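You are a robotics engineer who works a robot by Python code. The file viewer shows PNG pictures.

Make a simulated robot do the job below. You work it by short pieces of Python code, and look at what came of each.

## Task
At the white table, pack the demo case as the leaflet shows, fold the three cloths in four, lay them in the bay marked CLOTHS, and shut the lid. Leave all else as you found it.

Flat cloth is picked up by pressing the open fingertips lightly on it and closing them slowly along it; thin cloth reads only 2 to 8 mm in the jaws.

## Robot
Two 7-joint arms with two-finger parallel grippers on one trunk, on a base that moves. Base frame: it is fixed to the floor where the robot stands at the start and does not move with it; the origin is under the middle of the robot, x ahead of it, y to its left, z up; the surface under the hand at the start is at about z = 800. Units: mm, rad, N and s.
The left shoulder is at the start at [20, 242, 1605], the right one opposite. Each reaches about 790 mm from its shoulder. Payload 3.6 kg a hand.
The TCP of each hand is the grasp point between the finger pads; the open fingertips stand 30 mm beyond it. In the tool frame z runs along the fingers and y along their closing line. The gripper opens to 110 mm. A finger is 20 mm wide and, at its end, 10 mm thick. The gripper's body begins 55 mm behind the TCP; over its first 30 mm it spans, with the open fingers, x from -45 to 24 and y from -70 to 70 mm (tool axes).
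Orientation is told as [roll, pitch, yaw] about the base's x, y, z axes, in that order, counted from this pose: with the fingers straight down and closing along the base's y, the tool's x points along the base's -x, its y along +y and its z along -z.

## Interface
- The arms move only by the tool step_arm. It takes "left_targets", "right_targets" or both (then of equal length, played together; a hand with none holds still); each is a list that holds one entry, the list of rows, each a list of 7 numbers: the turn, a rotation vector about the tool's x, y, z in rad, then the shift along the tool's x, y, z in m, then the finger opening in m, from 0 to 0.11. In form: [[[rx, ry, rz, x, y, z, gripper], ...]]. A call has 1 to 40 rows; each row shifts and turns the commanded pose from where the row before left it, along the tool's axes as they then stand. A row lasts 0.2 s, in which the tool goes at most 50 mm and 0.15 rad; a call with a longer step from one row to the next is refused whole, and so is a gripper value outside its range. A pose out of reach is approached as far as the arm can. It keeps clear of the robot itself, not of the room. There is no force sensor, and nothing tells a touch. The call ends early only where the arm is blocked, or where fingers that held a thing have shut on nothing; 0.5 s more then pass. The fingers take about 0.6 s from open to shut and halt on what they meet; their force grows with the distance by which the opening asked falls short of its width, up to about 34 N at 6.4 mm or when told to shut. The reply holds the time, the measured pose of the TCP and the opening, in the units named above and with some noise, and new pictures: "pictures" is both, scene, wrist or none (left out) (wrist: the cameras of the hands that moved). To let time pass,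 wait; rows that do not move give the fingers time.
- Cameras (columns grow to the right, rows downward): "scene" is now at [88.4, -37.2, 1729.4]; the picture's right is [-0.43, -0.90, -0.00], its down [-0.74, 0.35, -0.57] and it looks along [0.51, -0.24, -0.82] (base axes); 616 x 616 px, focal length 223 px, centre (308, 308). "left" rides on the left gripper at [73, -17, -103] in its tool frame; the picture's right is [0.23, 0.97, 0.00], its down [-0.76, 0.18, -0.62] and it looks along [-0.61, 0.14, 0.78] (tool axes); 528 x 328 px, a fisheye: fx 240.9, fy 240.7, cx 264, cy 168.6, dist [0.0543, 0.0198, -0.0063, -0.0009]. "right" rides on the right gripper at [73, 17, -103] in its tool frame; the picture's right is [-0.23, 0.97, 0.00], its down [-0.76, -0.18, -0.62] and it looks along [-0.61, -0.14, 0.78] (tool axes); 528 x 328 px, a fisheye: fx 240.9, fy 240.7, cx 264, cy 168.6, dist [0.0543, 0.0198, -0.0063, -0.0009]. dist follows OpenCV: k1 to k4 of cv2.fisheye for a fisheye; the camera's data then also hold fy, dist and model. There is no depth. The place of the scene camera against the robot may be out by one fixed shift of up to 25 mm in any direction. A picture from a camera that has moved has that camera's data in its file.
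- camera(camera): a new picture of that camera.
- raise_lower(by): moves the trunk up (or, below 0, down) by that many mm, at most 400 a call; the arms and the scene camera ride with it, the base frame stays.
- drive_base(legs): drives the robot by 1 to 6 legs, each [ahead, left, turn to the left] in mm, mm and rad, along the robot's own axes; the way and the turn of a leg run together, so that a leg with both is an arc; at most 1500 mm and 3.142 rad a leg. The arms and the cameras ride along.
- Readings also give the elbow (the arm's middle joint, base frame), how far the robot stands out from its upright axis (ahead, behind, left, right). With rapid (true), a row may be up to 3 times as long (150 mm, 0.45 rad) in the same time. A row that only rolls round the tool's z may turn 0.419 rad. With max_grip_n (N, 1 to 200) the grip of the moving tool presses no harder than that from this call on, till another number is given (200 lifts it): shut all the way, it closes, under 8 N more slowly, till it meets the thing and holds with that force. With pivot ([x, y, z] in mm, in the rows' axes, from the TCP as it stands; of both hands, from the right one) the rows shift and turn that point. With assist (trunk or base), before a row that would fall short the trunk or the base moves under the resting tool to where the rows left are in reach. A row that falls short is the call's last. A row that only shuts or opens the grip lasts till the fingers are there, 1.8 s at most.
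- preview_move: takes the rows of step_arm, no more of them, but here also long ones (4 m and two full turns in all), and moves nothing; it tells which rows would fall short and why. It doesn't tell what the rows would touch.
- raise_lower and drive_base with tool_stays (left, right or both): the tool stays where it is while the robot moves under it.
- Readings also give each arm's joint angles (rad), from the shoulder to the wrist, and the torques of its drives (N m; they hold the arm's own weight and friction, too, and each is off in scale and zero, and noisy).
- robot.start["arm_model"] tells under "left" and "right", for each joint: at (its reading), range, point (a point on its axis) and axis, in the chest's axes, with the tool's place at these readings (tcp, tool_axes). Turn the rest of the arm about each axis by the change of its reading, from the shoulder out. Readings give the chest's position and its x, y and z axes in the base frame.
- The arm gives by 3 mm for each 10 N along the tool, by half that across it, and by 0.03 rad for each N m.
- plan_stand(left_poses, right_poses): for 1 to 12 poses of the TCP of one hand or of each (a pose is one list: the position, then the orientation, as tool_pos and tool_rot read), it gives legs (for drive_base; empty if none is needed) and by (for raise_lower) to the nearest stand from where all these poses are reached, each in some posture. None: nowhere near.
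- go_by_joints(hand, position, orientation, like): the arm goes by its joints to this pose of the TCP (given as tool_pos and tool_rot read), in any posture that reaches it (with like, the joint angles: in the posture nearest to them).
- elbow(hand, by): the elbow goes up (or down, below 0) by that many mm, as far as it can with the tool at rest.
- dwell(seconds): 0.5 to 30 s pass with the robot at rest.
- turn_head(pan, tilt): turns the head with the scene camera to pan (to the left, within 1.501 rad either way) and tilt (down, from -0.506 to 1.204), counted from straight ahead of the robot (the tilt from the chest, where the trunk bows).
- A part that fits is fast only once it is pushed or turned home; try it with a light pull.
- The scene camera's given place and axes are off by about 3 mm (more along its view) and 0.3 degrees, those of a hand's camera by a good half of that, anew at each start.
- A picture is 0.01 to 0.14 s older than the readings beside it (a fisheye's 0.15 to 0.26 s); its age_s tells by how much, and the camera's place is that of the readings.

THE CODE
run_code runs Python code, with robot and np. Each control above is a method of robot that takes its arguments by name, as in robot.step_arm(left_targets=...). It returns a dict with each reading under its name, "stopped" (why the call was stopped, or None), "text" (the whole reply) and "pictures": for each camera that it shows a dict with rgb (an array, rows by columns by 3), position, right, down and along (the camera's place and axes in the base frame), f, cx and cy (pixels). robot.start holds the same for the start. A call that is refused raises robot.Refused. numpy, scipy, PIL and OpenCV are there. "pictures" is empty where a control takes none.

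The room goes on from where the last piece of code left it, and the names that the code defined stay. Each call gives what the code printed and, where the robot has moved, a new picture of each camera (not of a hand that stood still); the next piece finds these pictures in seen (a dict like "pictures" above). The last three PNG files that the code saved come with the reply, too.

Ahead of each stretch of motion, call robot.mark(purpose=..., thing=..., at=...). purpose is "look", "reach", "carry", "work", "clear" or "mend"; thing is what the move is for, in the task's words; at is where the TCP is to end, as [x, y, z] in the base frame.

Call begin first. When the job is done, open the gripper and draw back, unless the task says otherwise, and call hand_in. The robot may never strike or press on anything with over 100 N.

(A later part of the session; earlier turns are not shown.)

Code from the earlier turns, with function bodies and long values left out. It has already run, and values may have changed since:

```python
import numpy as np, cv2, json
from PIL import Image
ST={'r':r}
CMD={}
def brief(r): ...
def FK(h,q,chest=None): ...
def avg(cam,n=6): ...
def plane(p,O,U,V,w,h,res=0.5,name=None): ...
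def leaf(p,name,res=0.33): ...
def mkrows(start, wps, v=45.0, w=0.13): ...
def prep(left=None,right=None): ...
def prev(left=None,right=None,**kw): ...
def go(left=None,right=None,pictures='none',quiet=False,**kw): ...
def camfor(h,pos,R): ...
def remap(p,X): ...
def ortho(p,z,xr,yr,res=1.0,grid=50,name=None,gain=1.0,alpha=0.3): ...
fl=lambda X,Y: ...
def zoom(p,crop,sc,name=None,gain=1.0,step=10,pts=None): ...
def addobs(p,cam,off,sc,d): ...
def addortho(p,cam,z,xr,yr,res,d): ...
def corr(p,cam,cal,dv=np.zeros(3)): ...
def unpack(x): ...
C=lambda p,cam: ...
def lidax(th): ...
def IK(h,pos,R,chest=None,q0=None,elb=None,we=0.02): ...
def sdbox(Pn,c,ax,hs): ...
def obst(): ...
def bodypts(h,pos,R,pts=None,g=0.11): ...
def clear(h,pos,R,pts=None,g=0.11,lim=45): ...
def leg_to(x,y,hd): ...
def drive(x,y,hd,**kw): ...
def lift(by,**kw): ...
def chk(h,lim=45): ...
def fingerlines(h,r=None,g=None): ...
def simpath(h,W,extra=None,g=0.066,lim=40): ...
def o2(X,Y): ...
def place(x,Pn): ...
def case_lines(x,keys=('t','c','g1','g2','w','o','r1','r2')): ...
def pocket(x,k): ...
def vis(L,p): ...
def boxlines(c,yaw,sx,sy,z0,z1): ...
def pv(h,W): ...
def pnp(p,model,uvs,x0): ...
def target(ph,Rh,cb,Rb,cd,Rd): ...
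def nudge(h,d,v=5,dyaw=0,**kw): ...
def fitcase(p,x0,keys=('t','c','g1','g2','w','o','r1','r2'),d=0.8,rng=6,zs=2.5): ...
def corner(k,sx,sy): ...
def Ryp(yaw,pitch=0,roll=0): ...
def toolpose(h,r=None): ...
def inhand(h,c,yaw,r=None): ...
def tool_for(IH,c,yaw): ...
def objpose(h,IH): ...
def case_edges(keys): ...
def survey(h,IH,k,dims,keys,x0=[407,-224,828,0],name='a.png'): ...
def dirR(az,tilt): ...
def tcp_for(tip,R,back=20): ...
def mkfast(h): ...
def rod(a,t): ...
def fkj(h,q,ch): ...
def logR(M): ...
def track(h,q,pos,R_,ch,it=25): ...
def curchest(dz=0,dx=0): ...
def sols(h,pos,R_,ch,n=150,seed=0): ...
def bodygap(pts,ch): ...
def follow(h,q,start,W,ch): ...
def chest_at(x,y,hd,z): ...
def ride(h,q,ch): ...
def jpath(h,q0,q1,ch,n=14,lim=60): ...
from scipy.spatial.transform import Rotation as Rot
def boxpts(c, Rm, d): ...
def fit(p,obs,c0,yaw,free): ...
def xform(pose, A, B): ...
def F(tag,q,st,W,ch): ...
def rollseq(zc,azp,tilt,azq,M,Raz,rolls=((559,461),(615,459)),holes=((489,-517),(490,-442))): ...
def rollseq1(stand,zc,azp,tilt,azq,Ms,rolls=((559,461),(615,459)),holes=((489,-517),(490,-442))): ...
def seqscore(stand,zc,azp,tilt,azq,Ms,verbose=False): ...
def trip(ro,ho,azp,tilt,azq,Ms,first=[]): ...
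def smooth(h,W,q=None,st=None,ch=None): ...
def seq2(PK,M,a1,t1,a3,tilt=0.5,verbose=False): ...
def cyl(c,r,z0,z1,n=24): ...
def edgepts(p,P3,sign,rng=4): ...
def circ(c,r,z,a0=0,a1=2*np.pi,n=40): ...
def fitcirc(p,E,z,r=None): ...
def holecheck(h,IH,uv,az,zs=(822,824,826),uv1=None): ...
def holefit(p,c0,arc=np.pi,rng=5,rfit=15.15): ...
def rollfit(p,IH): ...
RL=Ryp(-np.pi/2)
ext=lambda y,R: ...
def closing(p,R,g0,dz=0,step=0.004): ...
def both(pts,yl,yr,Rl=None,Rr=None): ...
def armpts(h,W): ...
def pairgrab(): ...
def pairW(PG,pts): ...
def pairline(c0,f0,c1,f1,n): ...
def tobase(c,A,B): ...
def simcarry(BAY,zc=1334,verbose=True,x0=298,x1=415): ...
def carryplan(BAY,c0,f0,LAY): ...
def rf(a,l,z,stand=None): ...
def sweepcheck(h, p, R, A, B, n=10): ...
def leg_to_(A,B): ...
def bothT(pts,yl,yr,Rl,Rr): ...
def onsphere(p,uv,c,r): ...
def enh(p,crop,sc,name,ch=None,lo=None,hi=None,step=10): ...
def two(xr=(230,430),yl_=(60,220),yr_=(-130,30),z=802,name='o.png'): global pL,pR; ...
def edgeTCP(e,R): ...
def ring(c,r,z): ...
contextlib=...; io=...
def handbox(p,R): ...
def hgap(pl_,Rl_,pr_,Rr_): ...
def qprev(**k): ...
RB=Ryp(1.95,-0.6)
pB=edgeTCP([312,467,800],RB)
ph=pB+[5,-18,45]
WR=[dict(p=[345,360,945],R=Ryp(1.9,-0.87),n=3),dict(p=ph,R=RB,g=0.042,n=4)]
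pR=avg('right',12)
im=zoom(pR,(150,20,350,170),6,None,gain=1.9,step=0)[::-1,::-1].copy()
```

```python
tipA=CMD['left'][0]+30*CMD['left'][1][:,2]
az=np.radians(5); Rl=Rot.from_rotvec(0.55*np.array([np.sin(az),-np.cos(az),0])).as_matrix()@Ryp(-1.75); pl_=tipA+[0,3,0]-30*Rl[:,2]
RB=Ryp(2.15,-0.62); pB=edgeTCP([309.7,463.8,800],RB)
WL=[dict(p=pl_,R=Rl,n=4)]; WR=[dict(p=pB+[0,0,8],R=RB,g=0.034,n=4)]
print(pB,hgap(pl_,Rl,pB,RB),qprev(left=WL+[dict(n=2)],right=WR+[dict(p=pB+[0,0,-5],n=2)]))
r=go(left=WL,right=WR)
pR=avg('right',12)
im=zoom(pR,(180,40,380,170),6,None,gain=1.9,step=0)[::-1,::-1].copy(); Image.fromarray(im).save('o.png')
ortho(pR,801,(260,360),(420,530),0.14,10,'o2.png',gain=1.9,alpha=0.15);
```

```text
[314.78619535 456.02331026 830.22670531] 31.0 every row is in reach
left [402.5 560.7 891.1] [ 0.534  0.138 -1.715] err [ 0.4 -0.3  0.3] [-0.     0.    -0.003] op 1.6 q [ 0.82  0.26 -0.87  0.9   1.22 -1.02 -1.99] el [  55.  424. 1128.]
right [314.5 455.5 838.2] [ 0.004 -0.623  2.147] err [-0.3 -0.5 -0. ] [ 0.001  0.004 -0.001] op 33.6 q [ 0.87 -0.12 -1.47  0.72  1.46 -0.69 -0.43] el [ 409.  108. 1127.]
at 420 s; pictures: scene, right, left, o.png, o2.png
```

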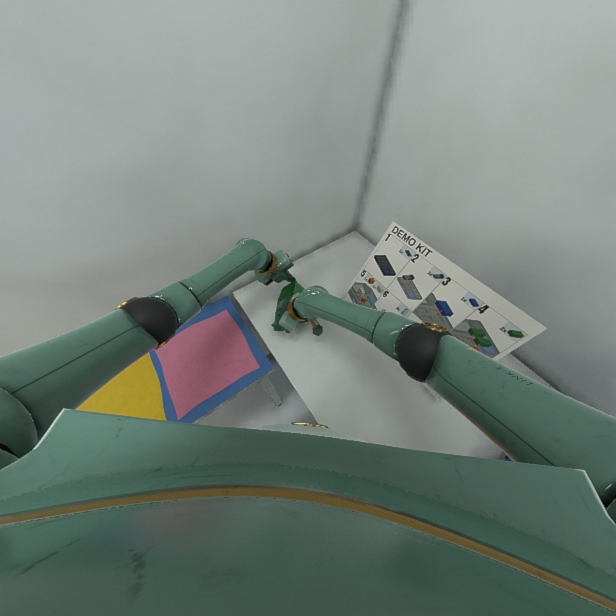

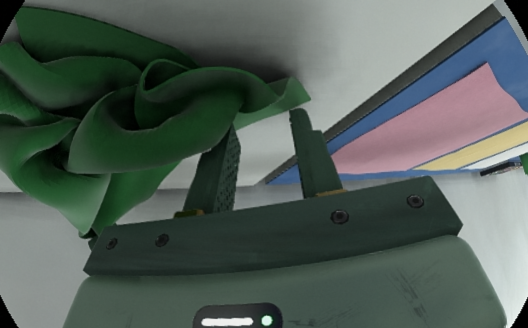

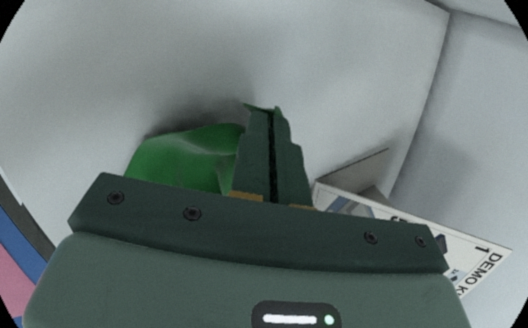

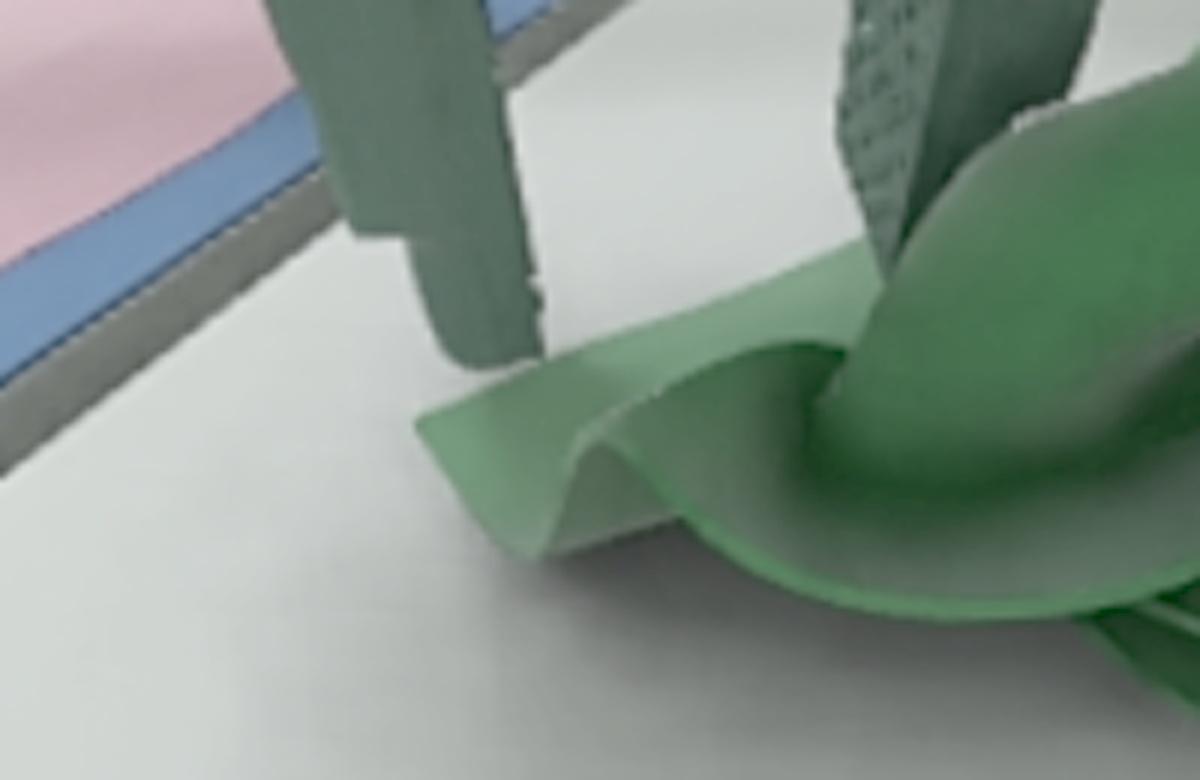

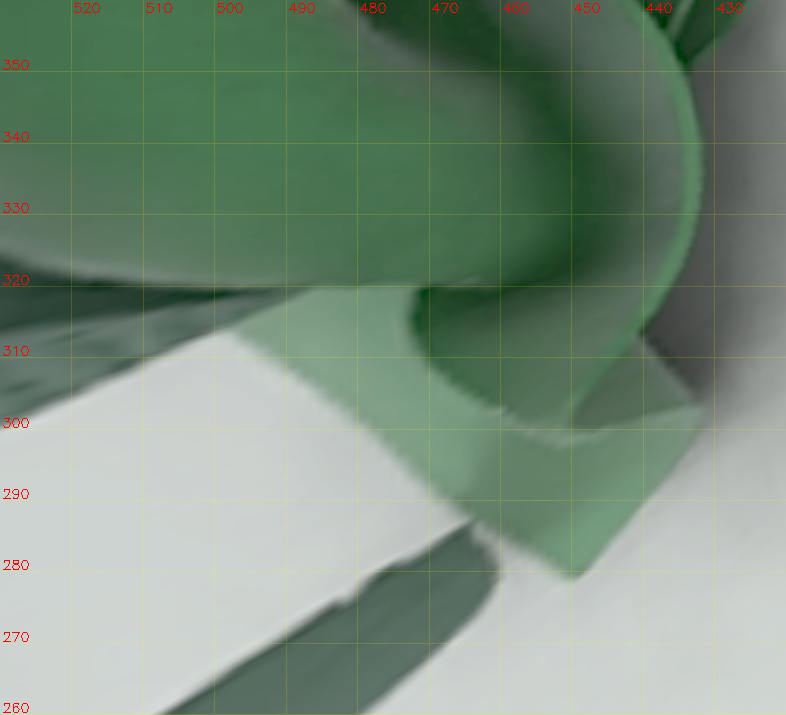

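```python
robot.mark(purpose="work",thing="green cloth",at=pB.round().tolist())
pb=pB+[0,0,-3.6]
r=go(right=[dict(p=pb,n=3)])
p1=avg('right',8)
r=go(right=[dict(g=0.030,n=1),dict(g=0.026,n=1),dict(g=0.022,n=1),dict(g=0.018,n=1)])
p2=avg('right',8)
c=np.hstack([zoom(p,(200,60,340,170),5,None,gain=2,step=0)[::-1,::-1] for p in (p1,p2)])
Image.fromarray(c).save('o.png')
```

```text
right [314.5 456.1 830.7] [ 0.    -0.627  2.149] err [-0.3  0.1  4.1] [ 0.006  0.004 -0.001] op 33.6 q [ 0.85 -0.15 -1.44  0.64  1.49 -0.67 -0.52] el [ 398.  112. 1126.]
right [313.5 456.1 830.7] [-0.003 -0.625  2.153] err [-1.3  0.1  4.1] [0.006 0.001 0.001] op 17.7 q [ 0.85 -0.15 -1.45  0.65  1.48 -0.67 -0.51] el [ 399.  111. 1126.]
at 423 s; pictures: scene, right, o.png
```

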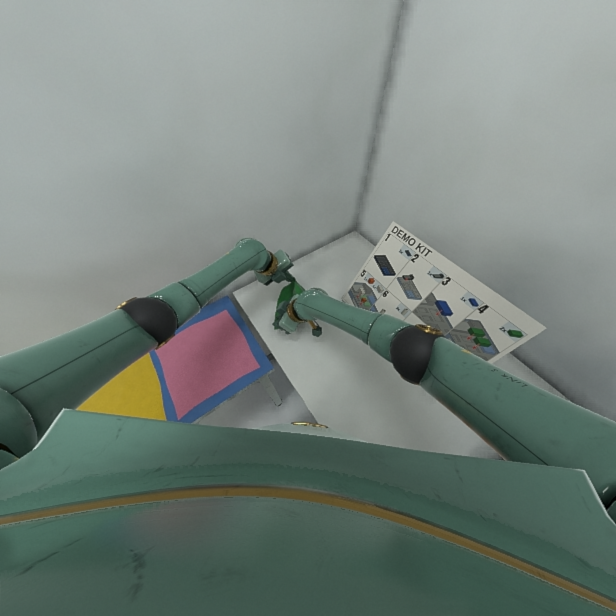

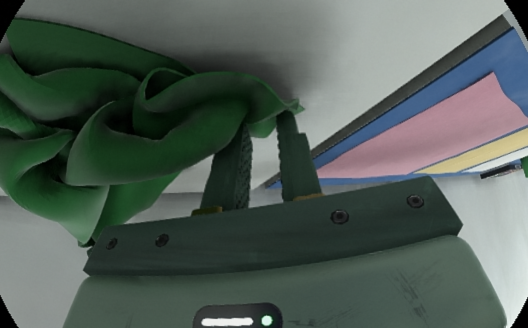

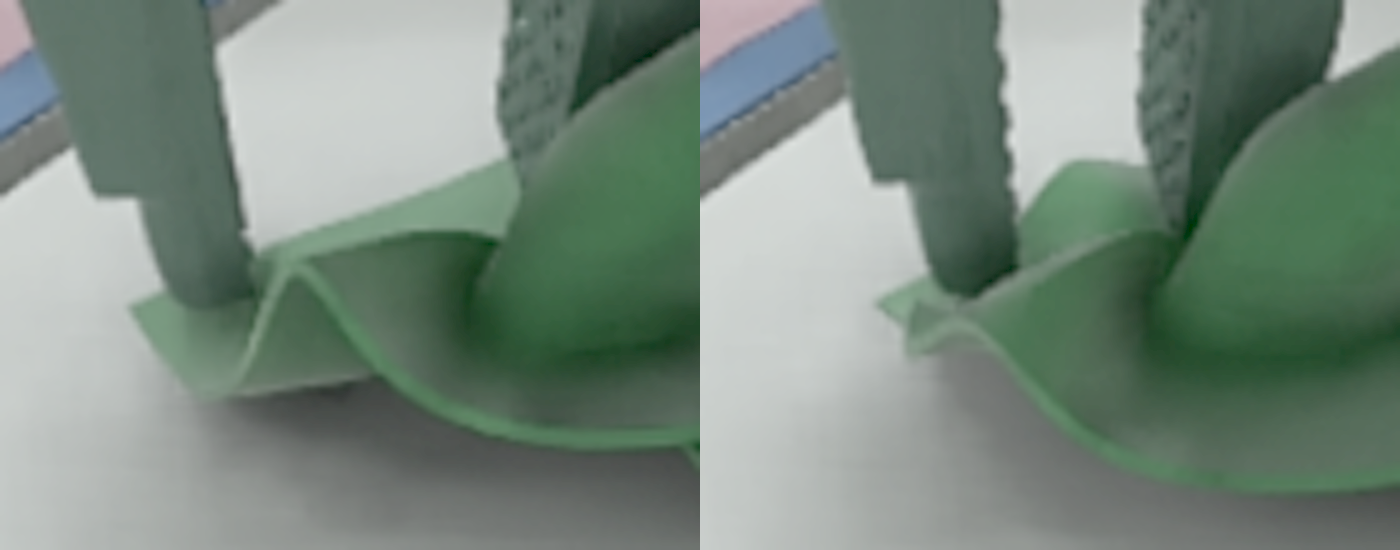

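```python
r=go(right=[dict(g=0.014,n=1),dict(g=0.010,n=1),dict(g=0.005,n=1),dict(g=0.0,n=1),dict(n=1)])
if r['right_opening']>0.8:
    r=go(right=[dict(p=pB+[0,0,4],n=2),dict(p=pB+[0,-8,40],n=2)])
p2=avg('right',8)
Image.fromarray(zoom(p2,(130,30,370,200),5,None,gain=2,step=0)[::-1,::-1]).save('o.png')
```

```text
right [313.3 456.6 830.7] [ 0.    -0.63   2.148] err [-1.5  0.6  4.1] [ 0.008  0.005 -0.002] op 3.7 q [ 0.85 -0.15 -1.44  0.64  1.49 -0.67 -0.52] el [ 398.  111. 1125.]
right [315.2 448.3 870.6] [ 0.    -0.623  2.148] err [0.4 0.3 0.4] [ 0.003  0.002 -0.002] op 1.8 q [ 0.94 -0.   -1.56  0.97  1.38 -0.72 -0.17] el [ 446.   98. 1139.]
at 426 s; pictures: scene, right, o.png
```

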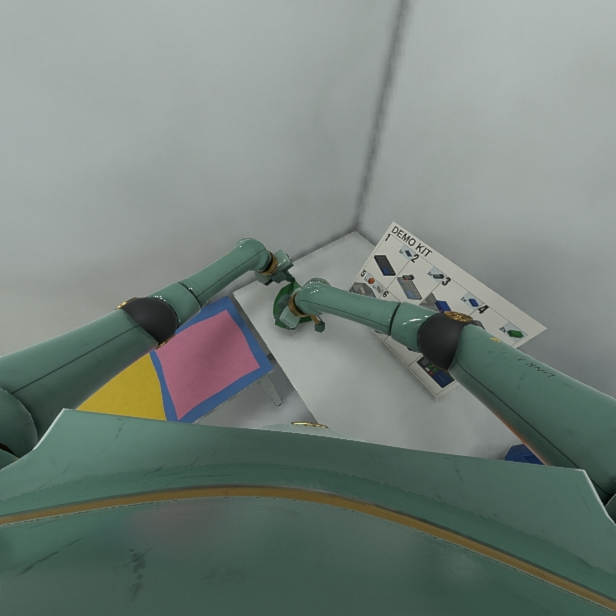

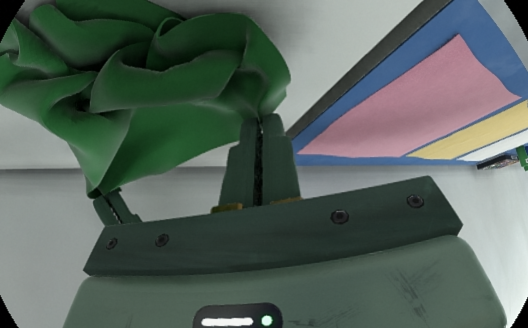

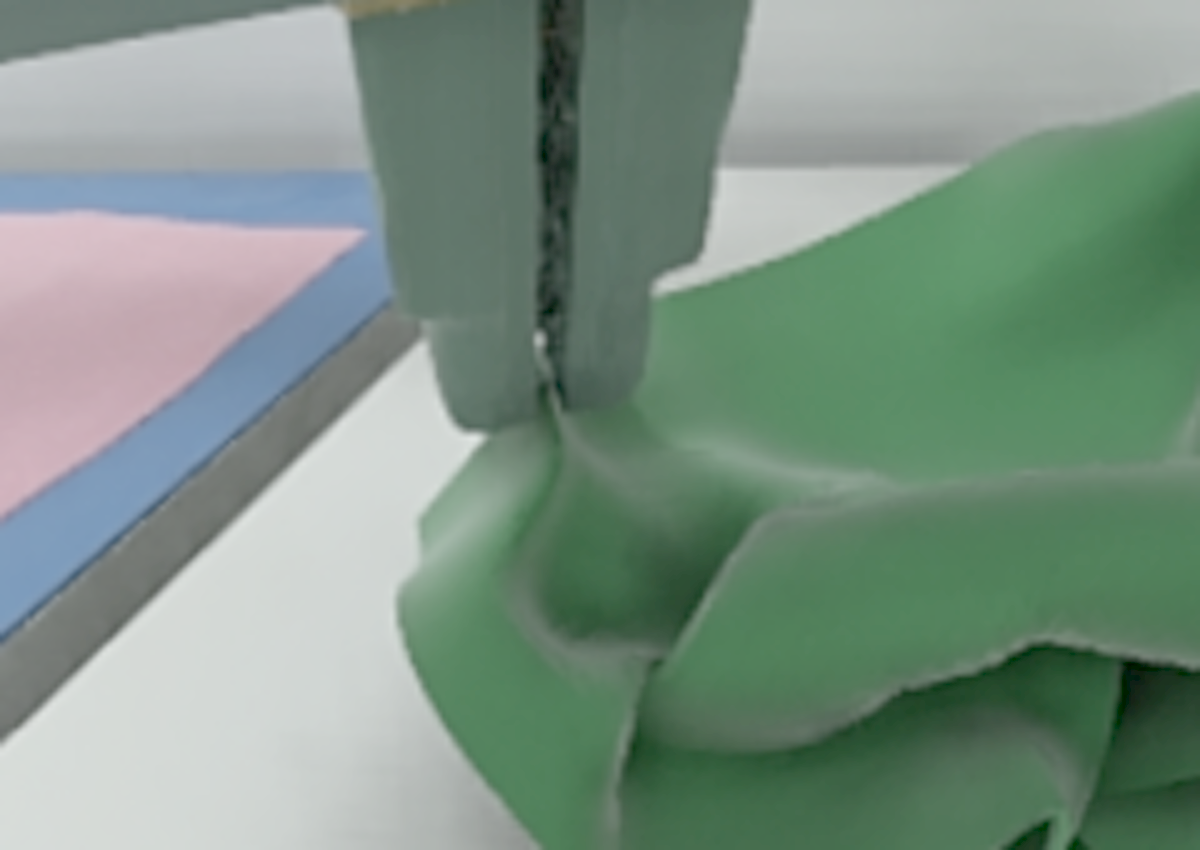

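```python
def tipW(t,R,n): return dict(p=np.array(t,float)-30*R[:,2],R=R,n=n)
def leanR(yaw,azd,ln):
    az=np.radians(azd); return Rot.from_rotvec(ln*np.array([np.sin(az),-np.cos(az),0])).as_matrix()@Ryp(yaw)
tl=CMD['left'][0]+30*CMD['left'][1][:,2]; tr=CMD['right'][0]+30*CMD['right'][1][:,2]; print(tl,tr,np.linalg.norm(tl-tr))
WL=[tipW([412,552,940],leanR(-1.75,15,0.45),4),tipW([365,485,1035],leanR(-1.45,30,0.2),5),tipW([283,352,1075],leanR(-0.8,30,0.0),6)]
WR=[tipW([322,430,935],Ryp(2.2,-0.6),4),tipW([368,325,1035],Ryp(2.65,-0.4),5),tipW([395,232,1075],Ryp(3.35,-0.15),6)]
print(qprev(left=WL,right=WR),smooth('left',WL),smooth('right',WR))
psl=mkrows(CMD['left'],WL)[1]; psr=mkrows(CMD['right'],WR)[1]
print([(round(np.linalg.norm(a[0]+30*a[1][:,2]-b[0]-30*b[1][:,2])),hgap(a[0],a[1],b[0],b[1])) for a,b in zip(psl,psr)])
```

```text
[417.68097226 562.31757038 865.19731827] [305.24517388 462.61133896 845.81035161] 151.52226178853505
every row is in reach (np.float64(0.25), np.float64(0.48), 0.0, np.float64(7.2), array([ 1.25,  0.47, -1.3 ,  2.03,  2.13, -2.26,  0.66]), 101) (np.float64(0.13), np.float64(0.46), 0.0, np.float64(5.0), array([ 1.54,  0.57, -1.63,  2.04,  2.13, -1.73, -0.52]), 63)
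[(151, np.float64(24.0)), (151, np.float64(26.0)), (151, np.float64(28.0)), (152, np.float64(30.0)), (148, np.float64(30.0)), (147, np.float64(32.0)), (149, np.float64(35.0)), (153, np.float64(39.0)), (160, np.float64(45.0)), (155, np.float64(40.0)), (153, np.float64(38.0)), (152, np.float64(37.0)), (154, np.float64(38.0)), (158, np.float64(40.0)), (164, np.float64(44.0))]
at 426 s; pictures: scene
```

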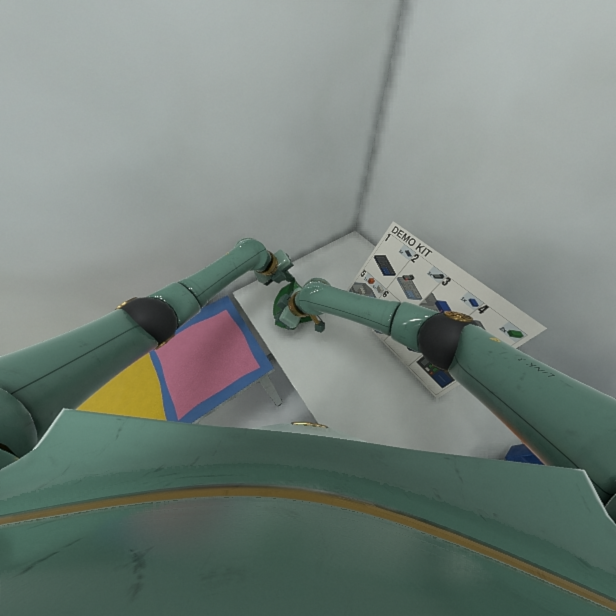

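```python
simpath('right',WR,g=0.004,lim=60)
robot.mark(purpose="work",thing="green cloth",at=WL[-1]['p'].round().tolist())
r=go(left=WL,right=WR)
ps=avg('scene',8)
zoom(ps,(220,260,400,440),5,'o.png',gain=1.5,step=0);
```

```text
[319. 440. 893.] 0.0 [ 1.   0.1 -1.6  1.1  1.4 -0.8 -0.1] [ 467.   91. 1147.] []
[323. 432. 915.] 0.0 [ 1.   0.1 -1.6  1.2  1.4 -0.8  0. ] [ 485.   85. 1156.] []
[328. 424. 937.] 0.0 [ 1.1  0.2 -1.6  1.3  1.4 -0.9  0.1] [ 500.   79. 1167.] []
[332. 416. 960.] 0.0 [ 1.1  0.2 -1.6  1.4  1.4 -0.9  0.1] [ 515.   73. 1178.] []
[341. 397. 980.] 0.0 [ 1.1  0.3 -1.6  1.5  1.5 -1.   0.1] [ 533.   65. 1194.] []
[ 351.  378. 1001.] 0.0 [ 1.2  0.3 -1.6  1.6  1.6 -1.1  0. ] [ 548.   57. 1211.] []
[ 360.  358. 1021.] 0.0 [ 1.3  0.4 -1.6  1.7  1.7 -1.2 -0. ] [ 561.   48. 1228.] []
[ 369.  339. 1042.] 0.0 [ 1.3  0.4 -1.6  1.7  1.8 -1.3 -0.1] [ 573.   40. 1245.] []
[ 378.  319. 1063.] 0.0 [ 1.4  0.5 -1.6  1.8  1.9 -1.4 -0.1] [ 582.   32. 1263.] []
[ 382.  305. 1070.] 0.0 [ 1.4  0.5 -1.6  1.8  2.  -1.4 -0.2] [ 586.   28. 1271.] []
[ 385.  291. 1077.] 0.0 [ 1.4  0.5 -1.6  1.9  2.  -1.5 -0.3] [ 590.   24. 1279.] []
[ 389.  276. 1084.] 0.0 [ 1.5  0.5 -1.6  1.9  2.  -1.6 -0.3] [ 593.   20. 1287.] []
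[ 392.  262. 1091.] 0.0 [ 1.5  0.5 -1.6  1.9  2.1 -1.6 -0.4] [ 596.   16. 1295.] []
[ 396.  247. 1098.] 0.0 [ 1.5  0.6 -1.6  2.   2.1 -1.7 -0.5] [ 598.   12. 1303.] []
[ 399.  233. 1105.] 0.0 [ 1.5  0.6 -1.6  2.   2.1 -1.7 -0.5] [ 601.    8. 1311.] []
left [ 282.3  352.  1105. ] [ 0.001  0.002 -0.798] err [-0.7  0.   0. ] [0.002 0.001 0.002] op 1.6 q [ 1.28  0.48 -1.34  2.04  2.12 -2.21  0.64] el [  39.  500. 1245.]
right [ 399.1  233.  1105.5] [ 0.    -0.154 -2.934] err [-0.3  0.1  0.8] [-0.001  0.004 -0.001] op 1.8 q [ 1.54  0.57 -1.62  2.04  2.14 -1.73 -0.52] el [ 601.    8. 1312.]
at 432 s; pictures: scene, right, left, o.png
```

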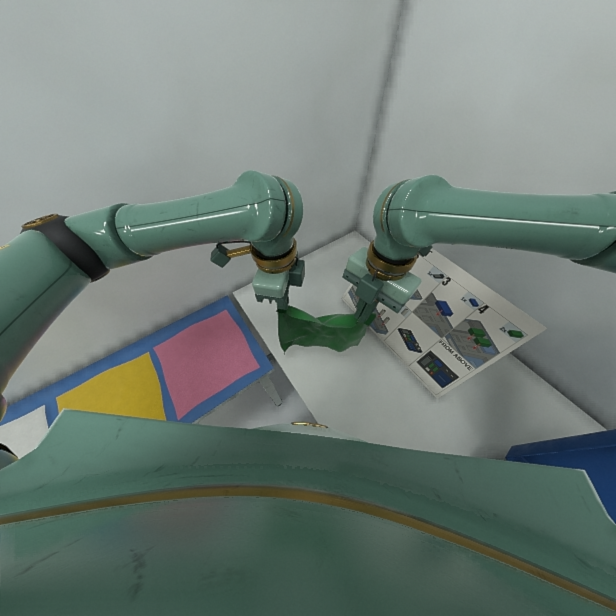

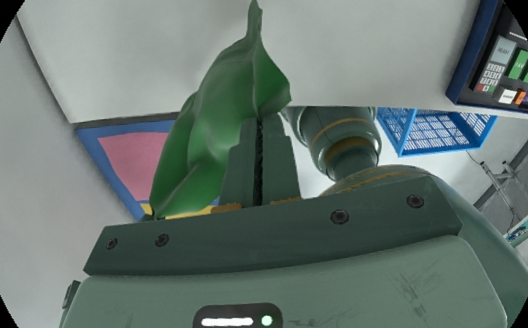

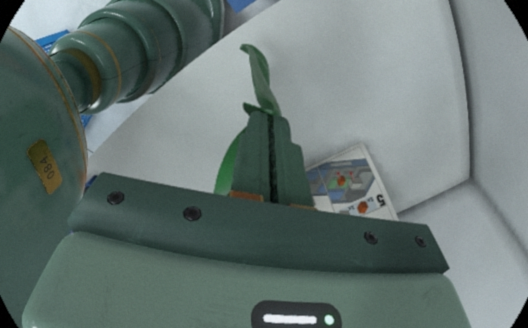

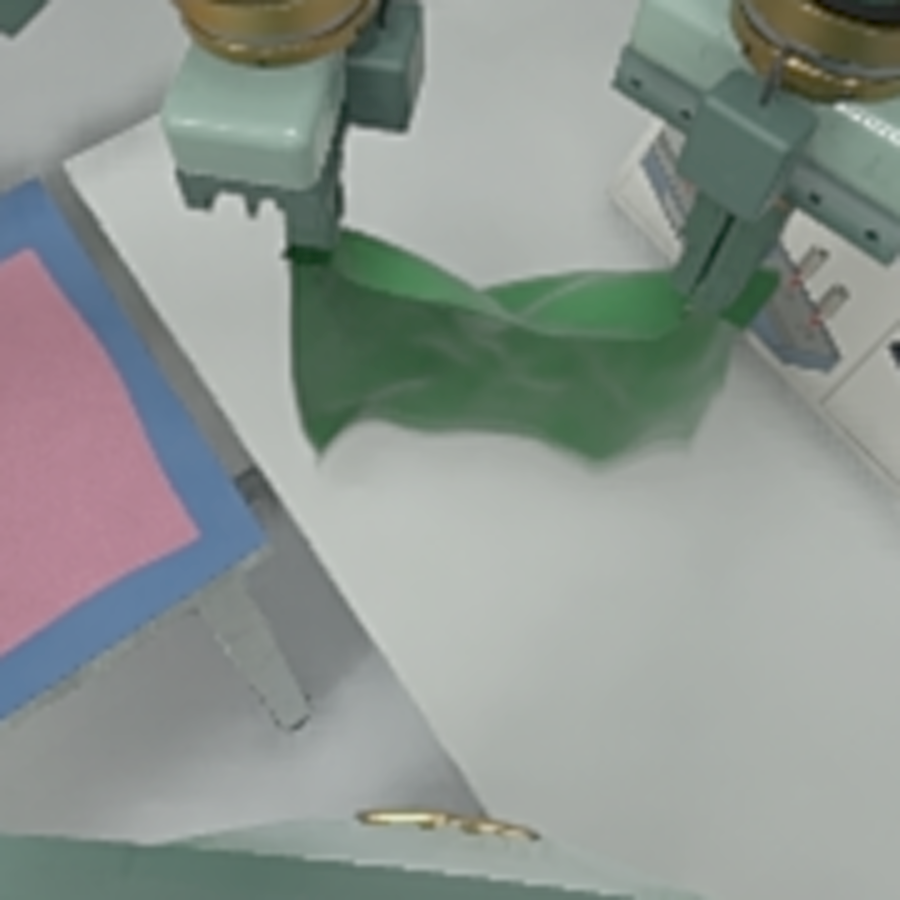

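```python
CST3=(-50,20,0.0); cur=ST['r']['robot x, y, heading']
print(sweepcheck('left',*CMD['left'][:2],cur,CST3),sweepcheck('right',*CMD['right'][:2],cur,CST3))
robot.mark(purpose="carry",thing="green cloth",at=[300,120,1105])
r=drive(*CST3)
tl=CMD['left'][0]+30*CMD['left'][1][:,2]; tr=CMD['right'][0]+30*CMD['right'][1][:,2]; print(tl,tr,np.linalg.norm(tl-tr))
ps=avg('scene',10); pR=avg('right',10); pL=avg('left',10)
zoom(ps,(240,280,400,380),7,'o.png',gain=1.6,step=10)
zoom(pR,(130,0,330,230),4,'o2.png',gain=1.8,step=20);
```

```text
[] []
leg [-143.88   57.14   -0.85] base [-46.0, 17.9, 0.001] [440.0, 320.0, 420.0, 450.0] chest [-27.5, 21.4, 1334.8]
left [ 317.3   99.3 1105.3] [ 0.     0.    -1.651] op 1.6 q [ 1.28  0.48 -1.34  2.04  2.12 -2.21  0.64] el [ 270.  381. 1246.]
right [ 303.7  -66.2 1105.5] [ 0.005 -0.15   2.493] op 1.8 q [ 1.55  0.57 -1.63  2.04  2.14 -1.73 -0.51] el [ 268. -365. 1313.]
stopped: None t 434.8
[ 317.3   99.3 1075.3] [ 300.03666215  -63.61146122 1075.83723845] 163.82446598507298
at 436 s; pictures: scene, right, left, o.png, o2.png
```

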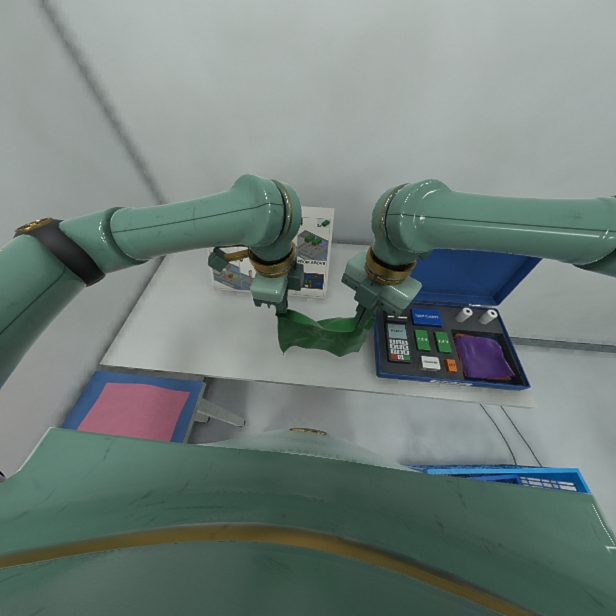

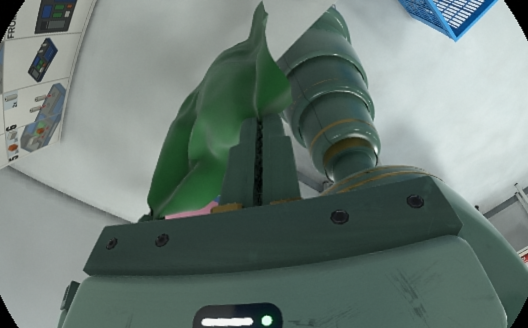

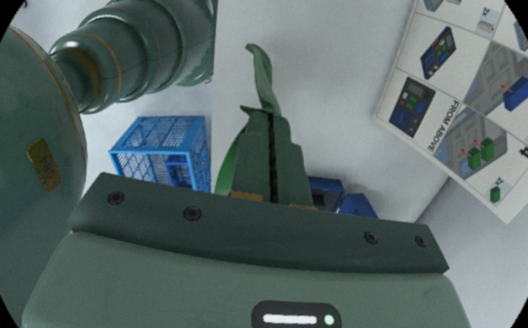

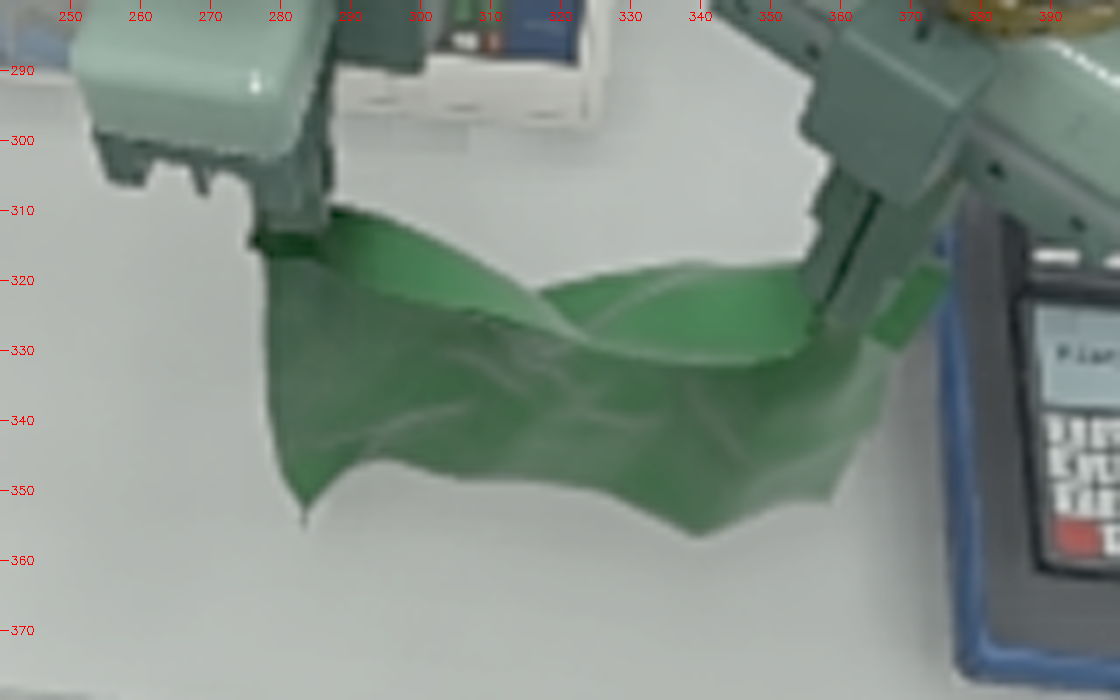

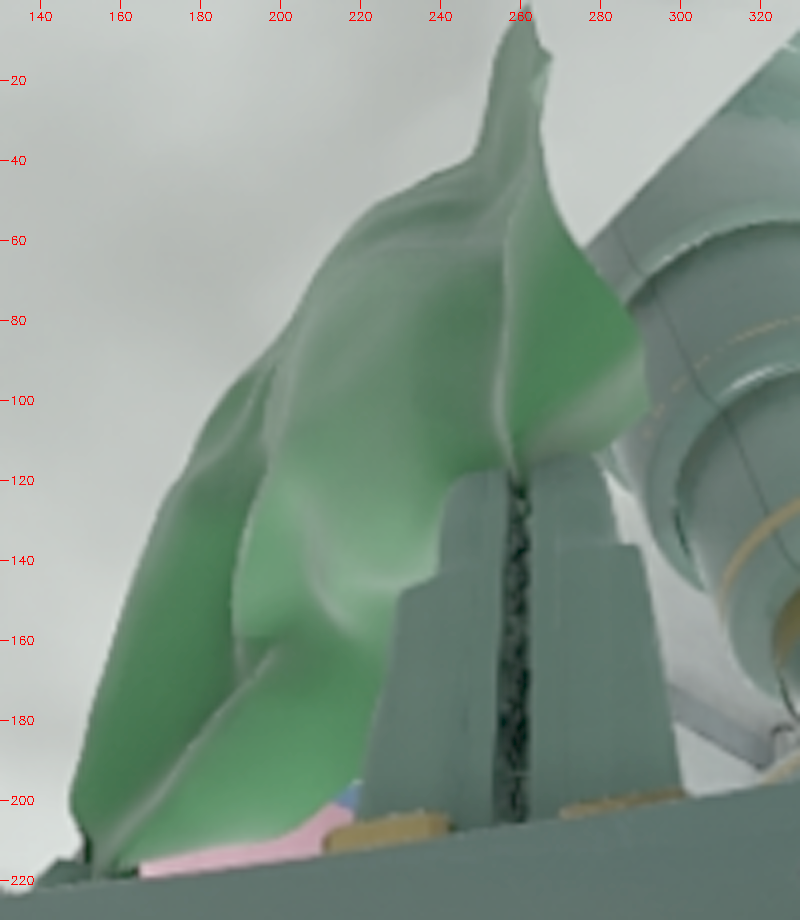

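```python
Ry_=lambda t: Rot.from_euler('y',t).as_matrix()
def gp(x,z,n,t,dx=0,dz=0,sp=176,yl=149,yawr=2.6):
    return tipW([x,yl,z],Ry_(t)@RL,n),tipW([x+dx,yl-sp,z+dz],Ry_(t)@Ryp(yawr),n)
def gW(L):
    P=[gp(*a[:4],**(a[4] if len(a)>4 else {})) for a in L]; return dict(left=[p[0] for p in P],right=[p[1] for p in P])
L1=[(250,1072,3,0.12,dict(dz=8,sp=171,yl=130)),(203,1062,3,0.25,dict(dz=14,sp=175))]
L2=[(200,1000,3,0.25,dict(dz=15))]
L3=[(270,988,3,0.2,dict(dz=15,dx=4)),(340,962,3,0.12,dict(dz=12,dx=10)),(400,922,3,0.05,dict(dz=9,dx=15)),(440,882,3,-0.05,dict(dz=5,dx=18)),(462,855,2,-0.1,dict(dz=2,dx=19))]
W=gW(L1+L2+L3); print(qprev(**W),smooth('left',W['left']),smooth('right',W['right']))
for h in ('left','right'): print(clear(h,W[h][-1]['p'],W[h][-1]['R'],g=0.004,lim=70))
```

```text
every row is in reach (np.float64(0.1), np.float64(0.19), 0.0, np.float64(5.7), array([ 0.86,  0.31, -1.15,  1.19,  1.27, -1.62, -0.29]), 91) (np.float64(0.11), np.float64(0.35), 0.0, np.float64(5.3), array([ 1.13,  0.07, -1.61,  0.87,  1.53, -1.35, -1.31]), 71)
[(54, 'fing', 'table')]
[(56, 'fing', 'table'), (60, 'cam', 'lid')]
at 436 s; pictures: scene
```

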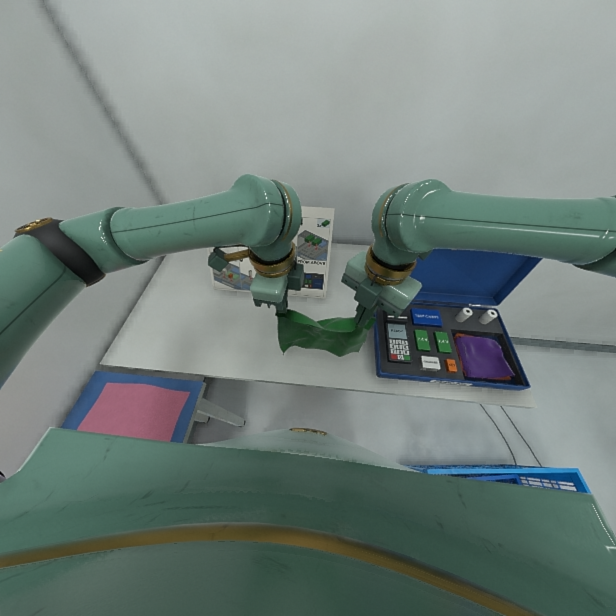

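```python
robot.mark(purpose="work",thing="green cloth",at=[460,149,885])
r=go(**gW(L1+L2))
ps=avg('scene',10); pR=avg('right',10); pL=avg('left',10)
zoom(ps,(230,320,390,430),7,'o.png',gain=1.6,step=10)
zoom(pR,(110,0,330,230),4,'o2.png',gain=1.8,step=20);
```

```text
left [ 207.2  149.3 1028.3] [-0.25  -0.002 -1.573] err [-0.2  0.3 -0.8] [-0.002  0.    -0.002] op 1.6 q [ 1.03  0.68 -1.41  2.26  2.04 -2.09  0.69] el [ 215.  436. 1194.]
right [ 208.4  -27.2 1043.6] [ 0.133 -0.211  2.585] err [ 1.  -0.2 -0.5] [-0.003 -0.001 -0.001] op 1.8 q [ 1.44  0.38 -1.77  2.12  2.04 -1.67 -0.36] el [ 285. -311. 1274.]
at 441 s; pictures: scene, right, left, o.png, o2.png
```

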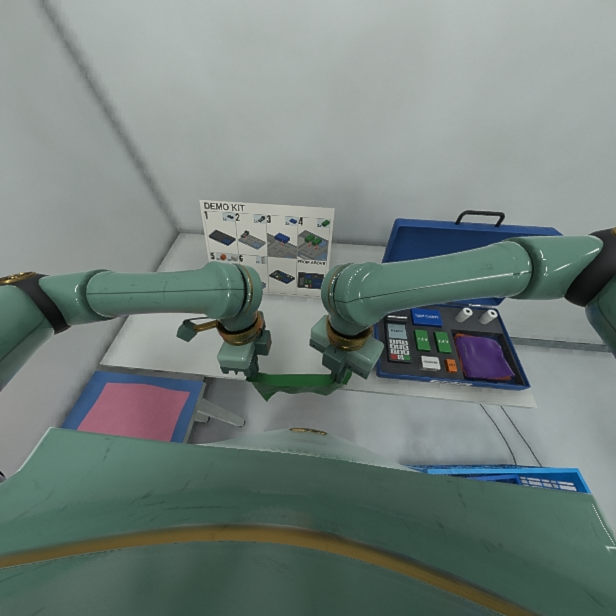

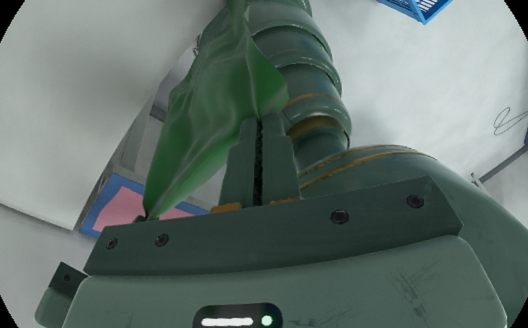

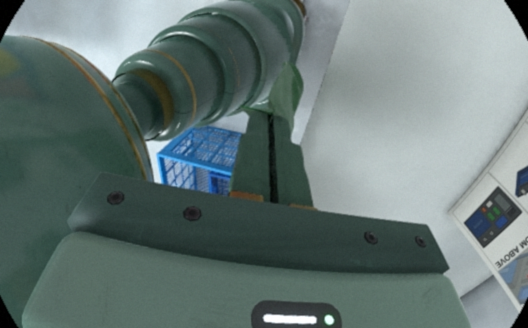

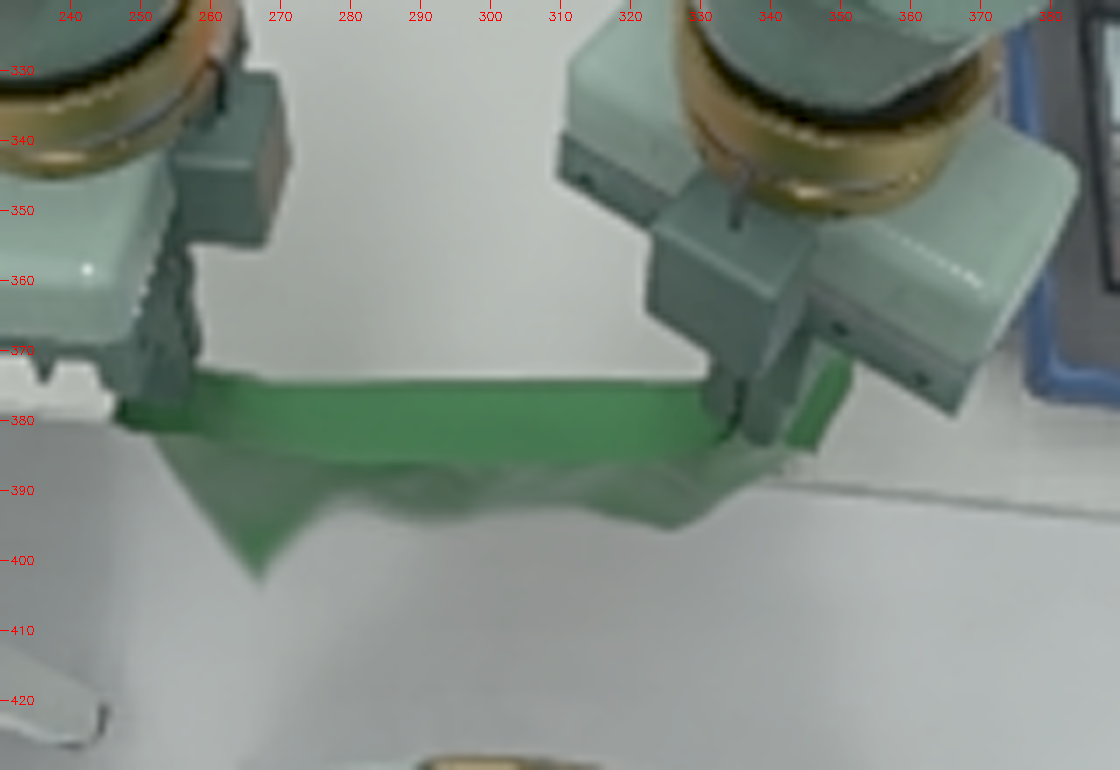

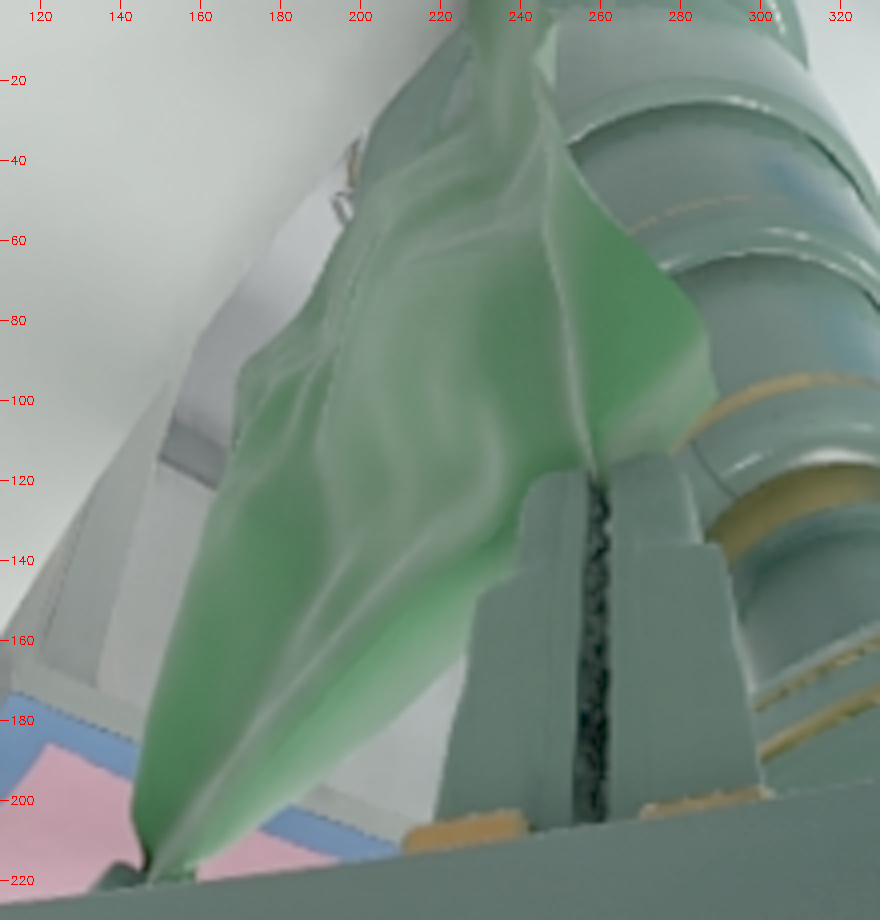

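```python
r=go(**gW(L3))
ps=avg('scene',10); pR=avg('right',10); pL=avg('left',10)
a=ortho(ps,802,(220,520),(-130,220),0.5,20,None,gain=1.5,alpha=0.12)
b=ortho(pL,802,(220,520),(-130,220),0.5,20,None,gain=1.5,alpha=0.12)
Image.fromarray(np.hstack([a,b])).save('o.png')
```

```text
left [459.  149.2 884.6] [ 0.097  0.004 -1.574] err [-0.   0.2 -0.3] [ 0.004  0.003 -0.003] op 1.6 q [ 0.88  0.32 -1.19  1.2   1.3  -1.61 -0.28] el [ 228.  335. 1138.]
right [478.8 -26.6 887.1] [-0.045  0.087  2.602] err [0.8 0.4 0.2] [-0.006  0.002  0.004] op 1.8 q [ 1.13  0.06 -1.61  0.87  1.53 -1.37 -1.31] el [ 268. -213. 1186.]
at 444 s; pictures: scene, right, left, o.png
```

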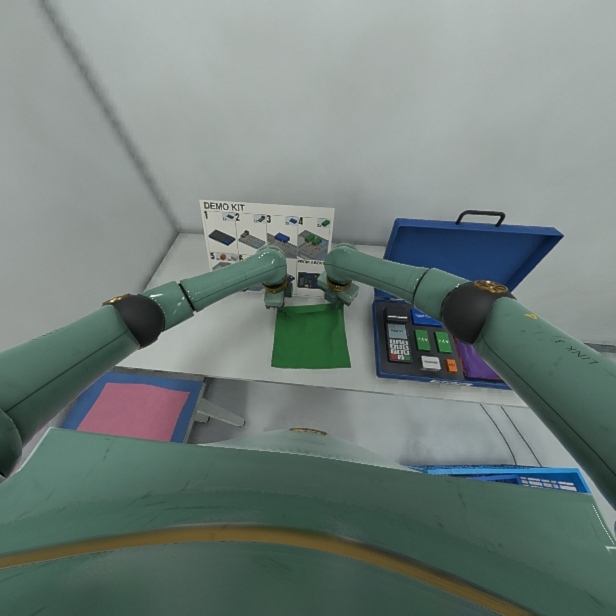

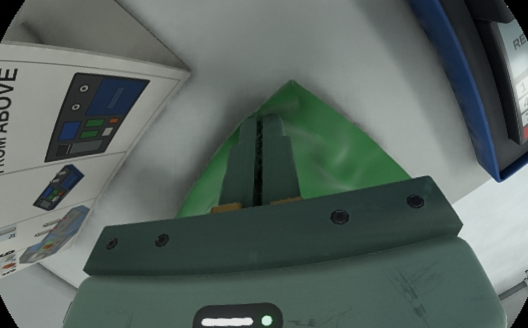

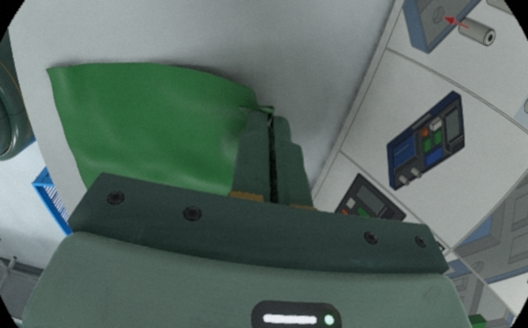

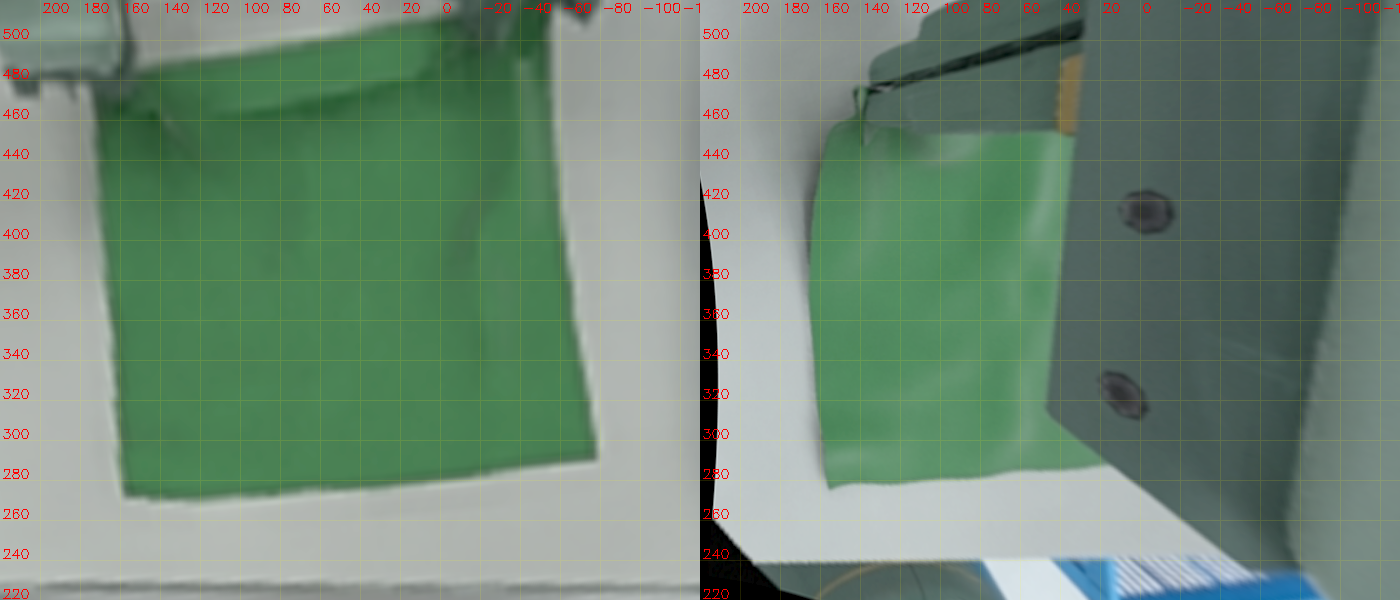

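```python
robot.mark(purpose="work",thing="green cloth",at=[316,147,840])
Rz_=lambda a: Rot.from_euler('z',a).as_matrix()
def gW2(L,yawr=2.68):
    WL=[];WR=[]
    for (xl,yl_,xr,yr_,z,n,t) in L:
        WL.append(tipW([xl,yl_,z],Ry_(t)@Rz_(0.075)@RL,n)); WR.append(tipW([xr,yr_,z],Ry_(t)@Ryp(yawr),n))
    return dict(left=WL,right=WR)
L4=[(432,152,448,-24,882,3,-0.05),(386,151,398,-25,885,3,0.0),(346,149,356,-27,858,3,0.0),(322,147.5,330,-29,826,3,0.0)]
W=gW2(L4); print(qprev(**W))
r=go(**W)
ps=avg('scene',10); pR=avg('right',10); pL=avg('left',10)
a=ortho(pL,803,(240,440),(60,200),0.25,10,None,gain=1.7,alpha=0.12)
b=ortho(pR,803,(240,440),(-110,50),0.25,10,None,gain=1.7,alpha=0.12)
Image.fromarray(np.hstack([a,b])).save('o.png')
ortho(ps,803,(220,480),(-130,220),0.5,20,'o2.png',gain=1.5,alpha=0.12);
```

```text
every row is in reach
left [322.6 147.8 855.9] [-0.002 -0.003 -1.499] err [ 0.6  0.3 -0.1] [-0.003  0.002 -0.003] op 1.6 q [ 0.66  0.5  -1.25  1.64  1.28 -1.72  0.1 ] el [ 169.  386. 1106.]
right [330.5 -29.  855.4] [ 0.    -0.001  2.681] err [ 0.5  0.  -0.6] [0.    0.001 0.001] op 1.8 q [ 1.04  0.28 -1.75  1.47  1.43 -1.44 -0.93] el [ 245. -280. 1162.]
at 447 s; pictures: scene, right, left, o.png, o2.png
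```

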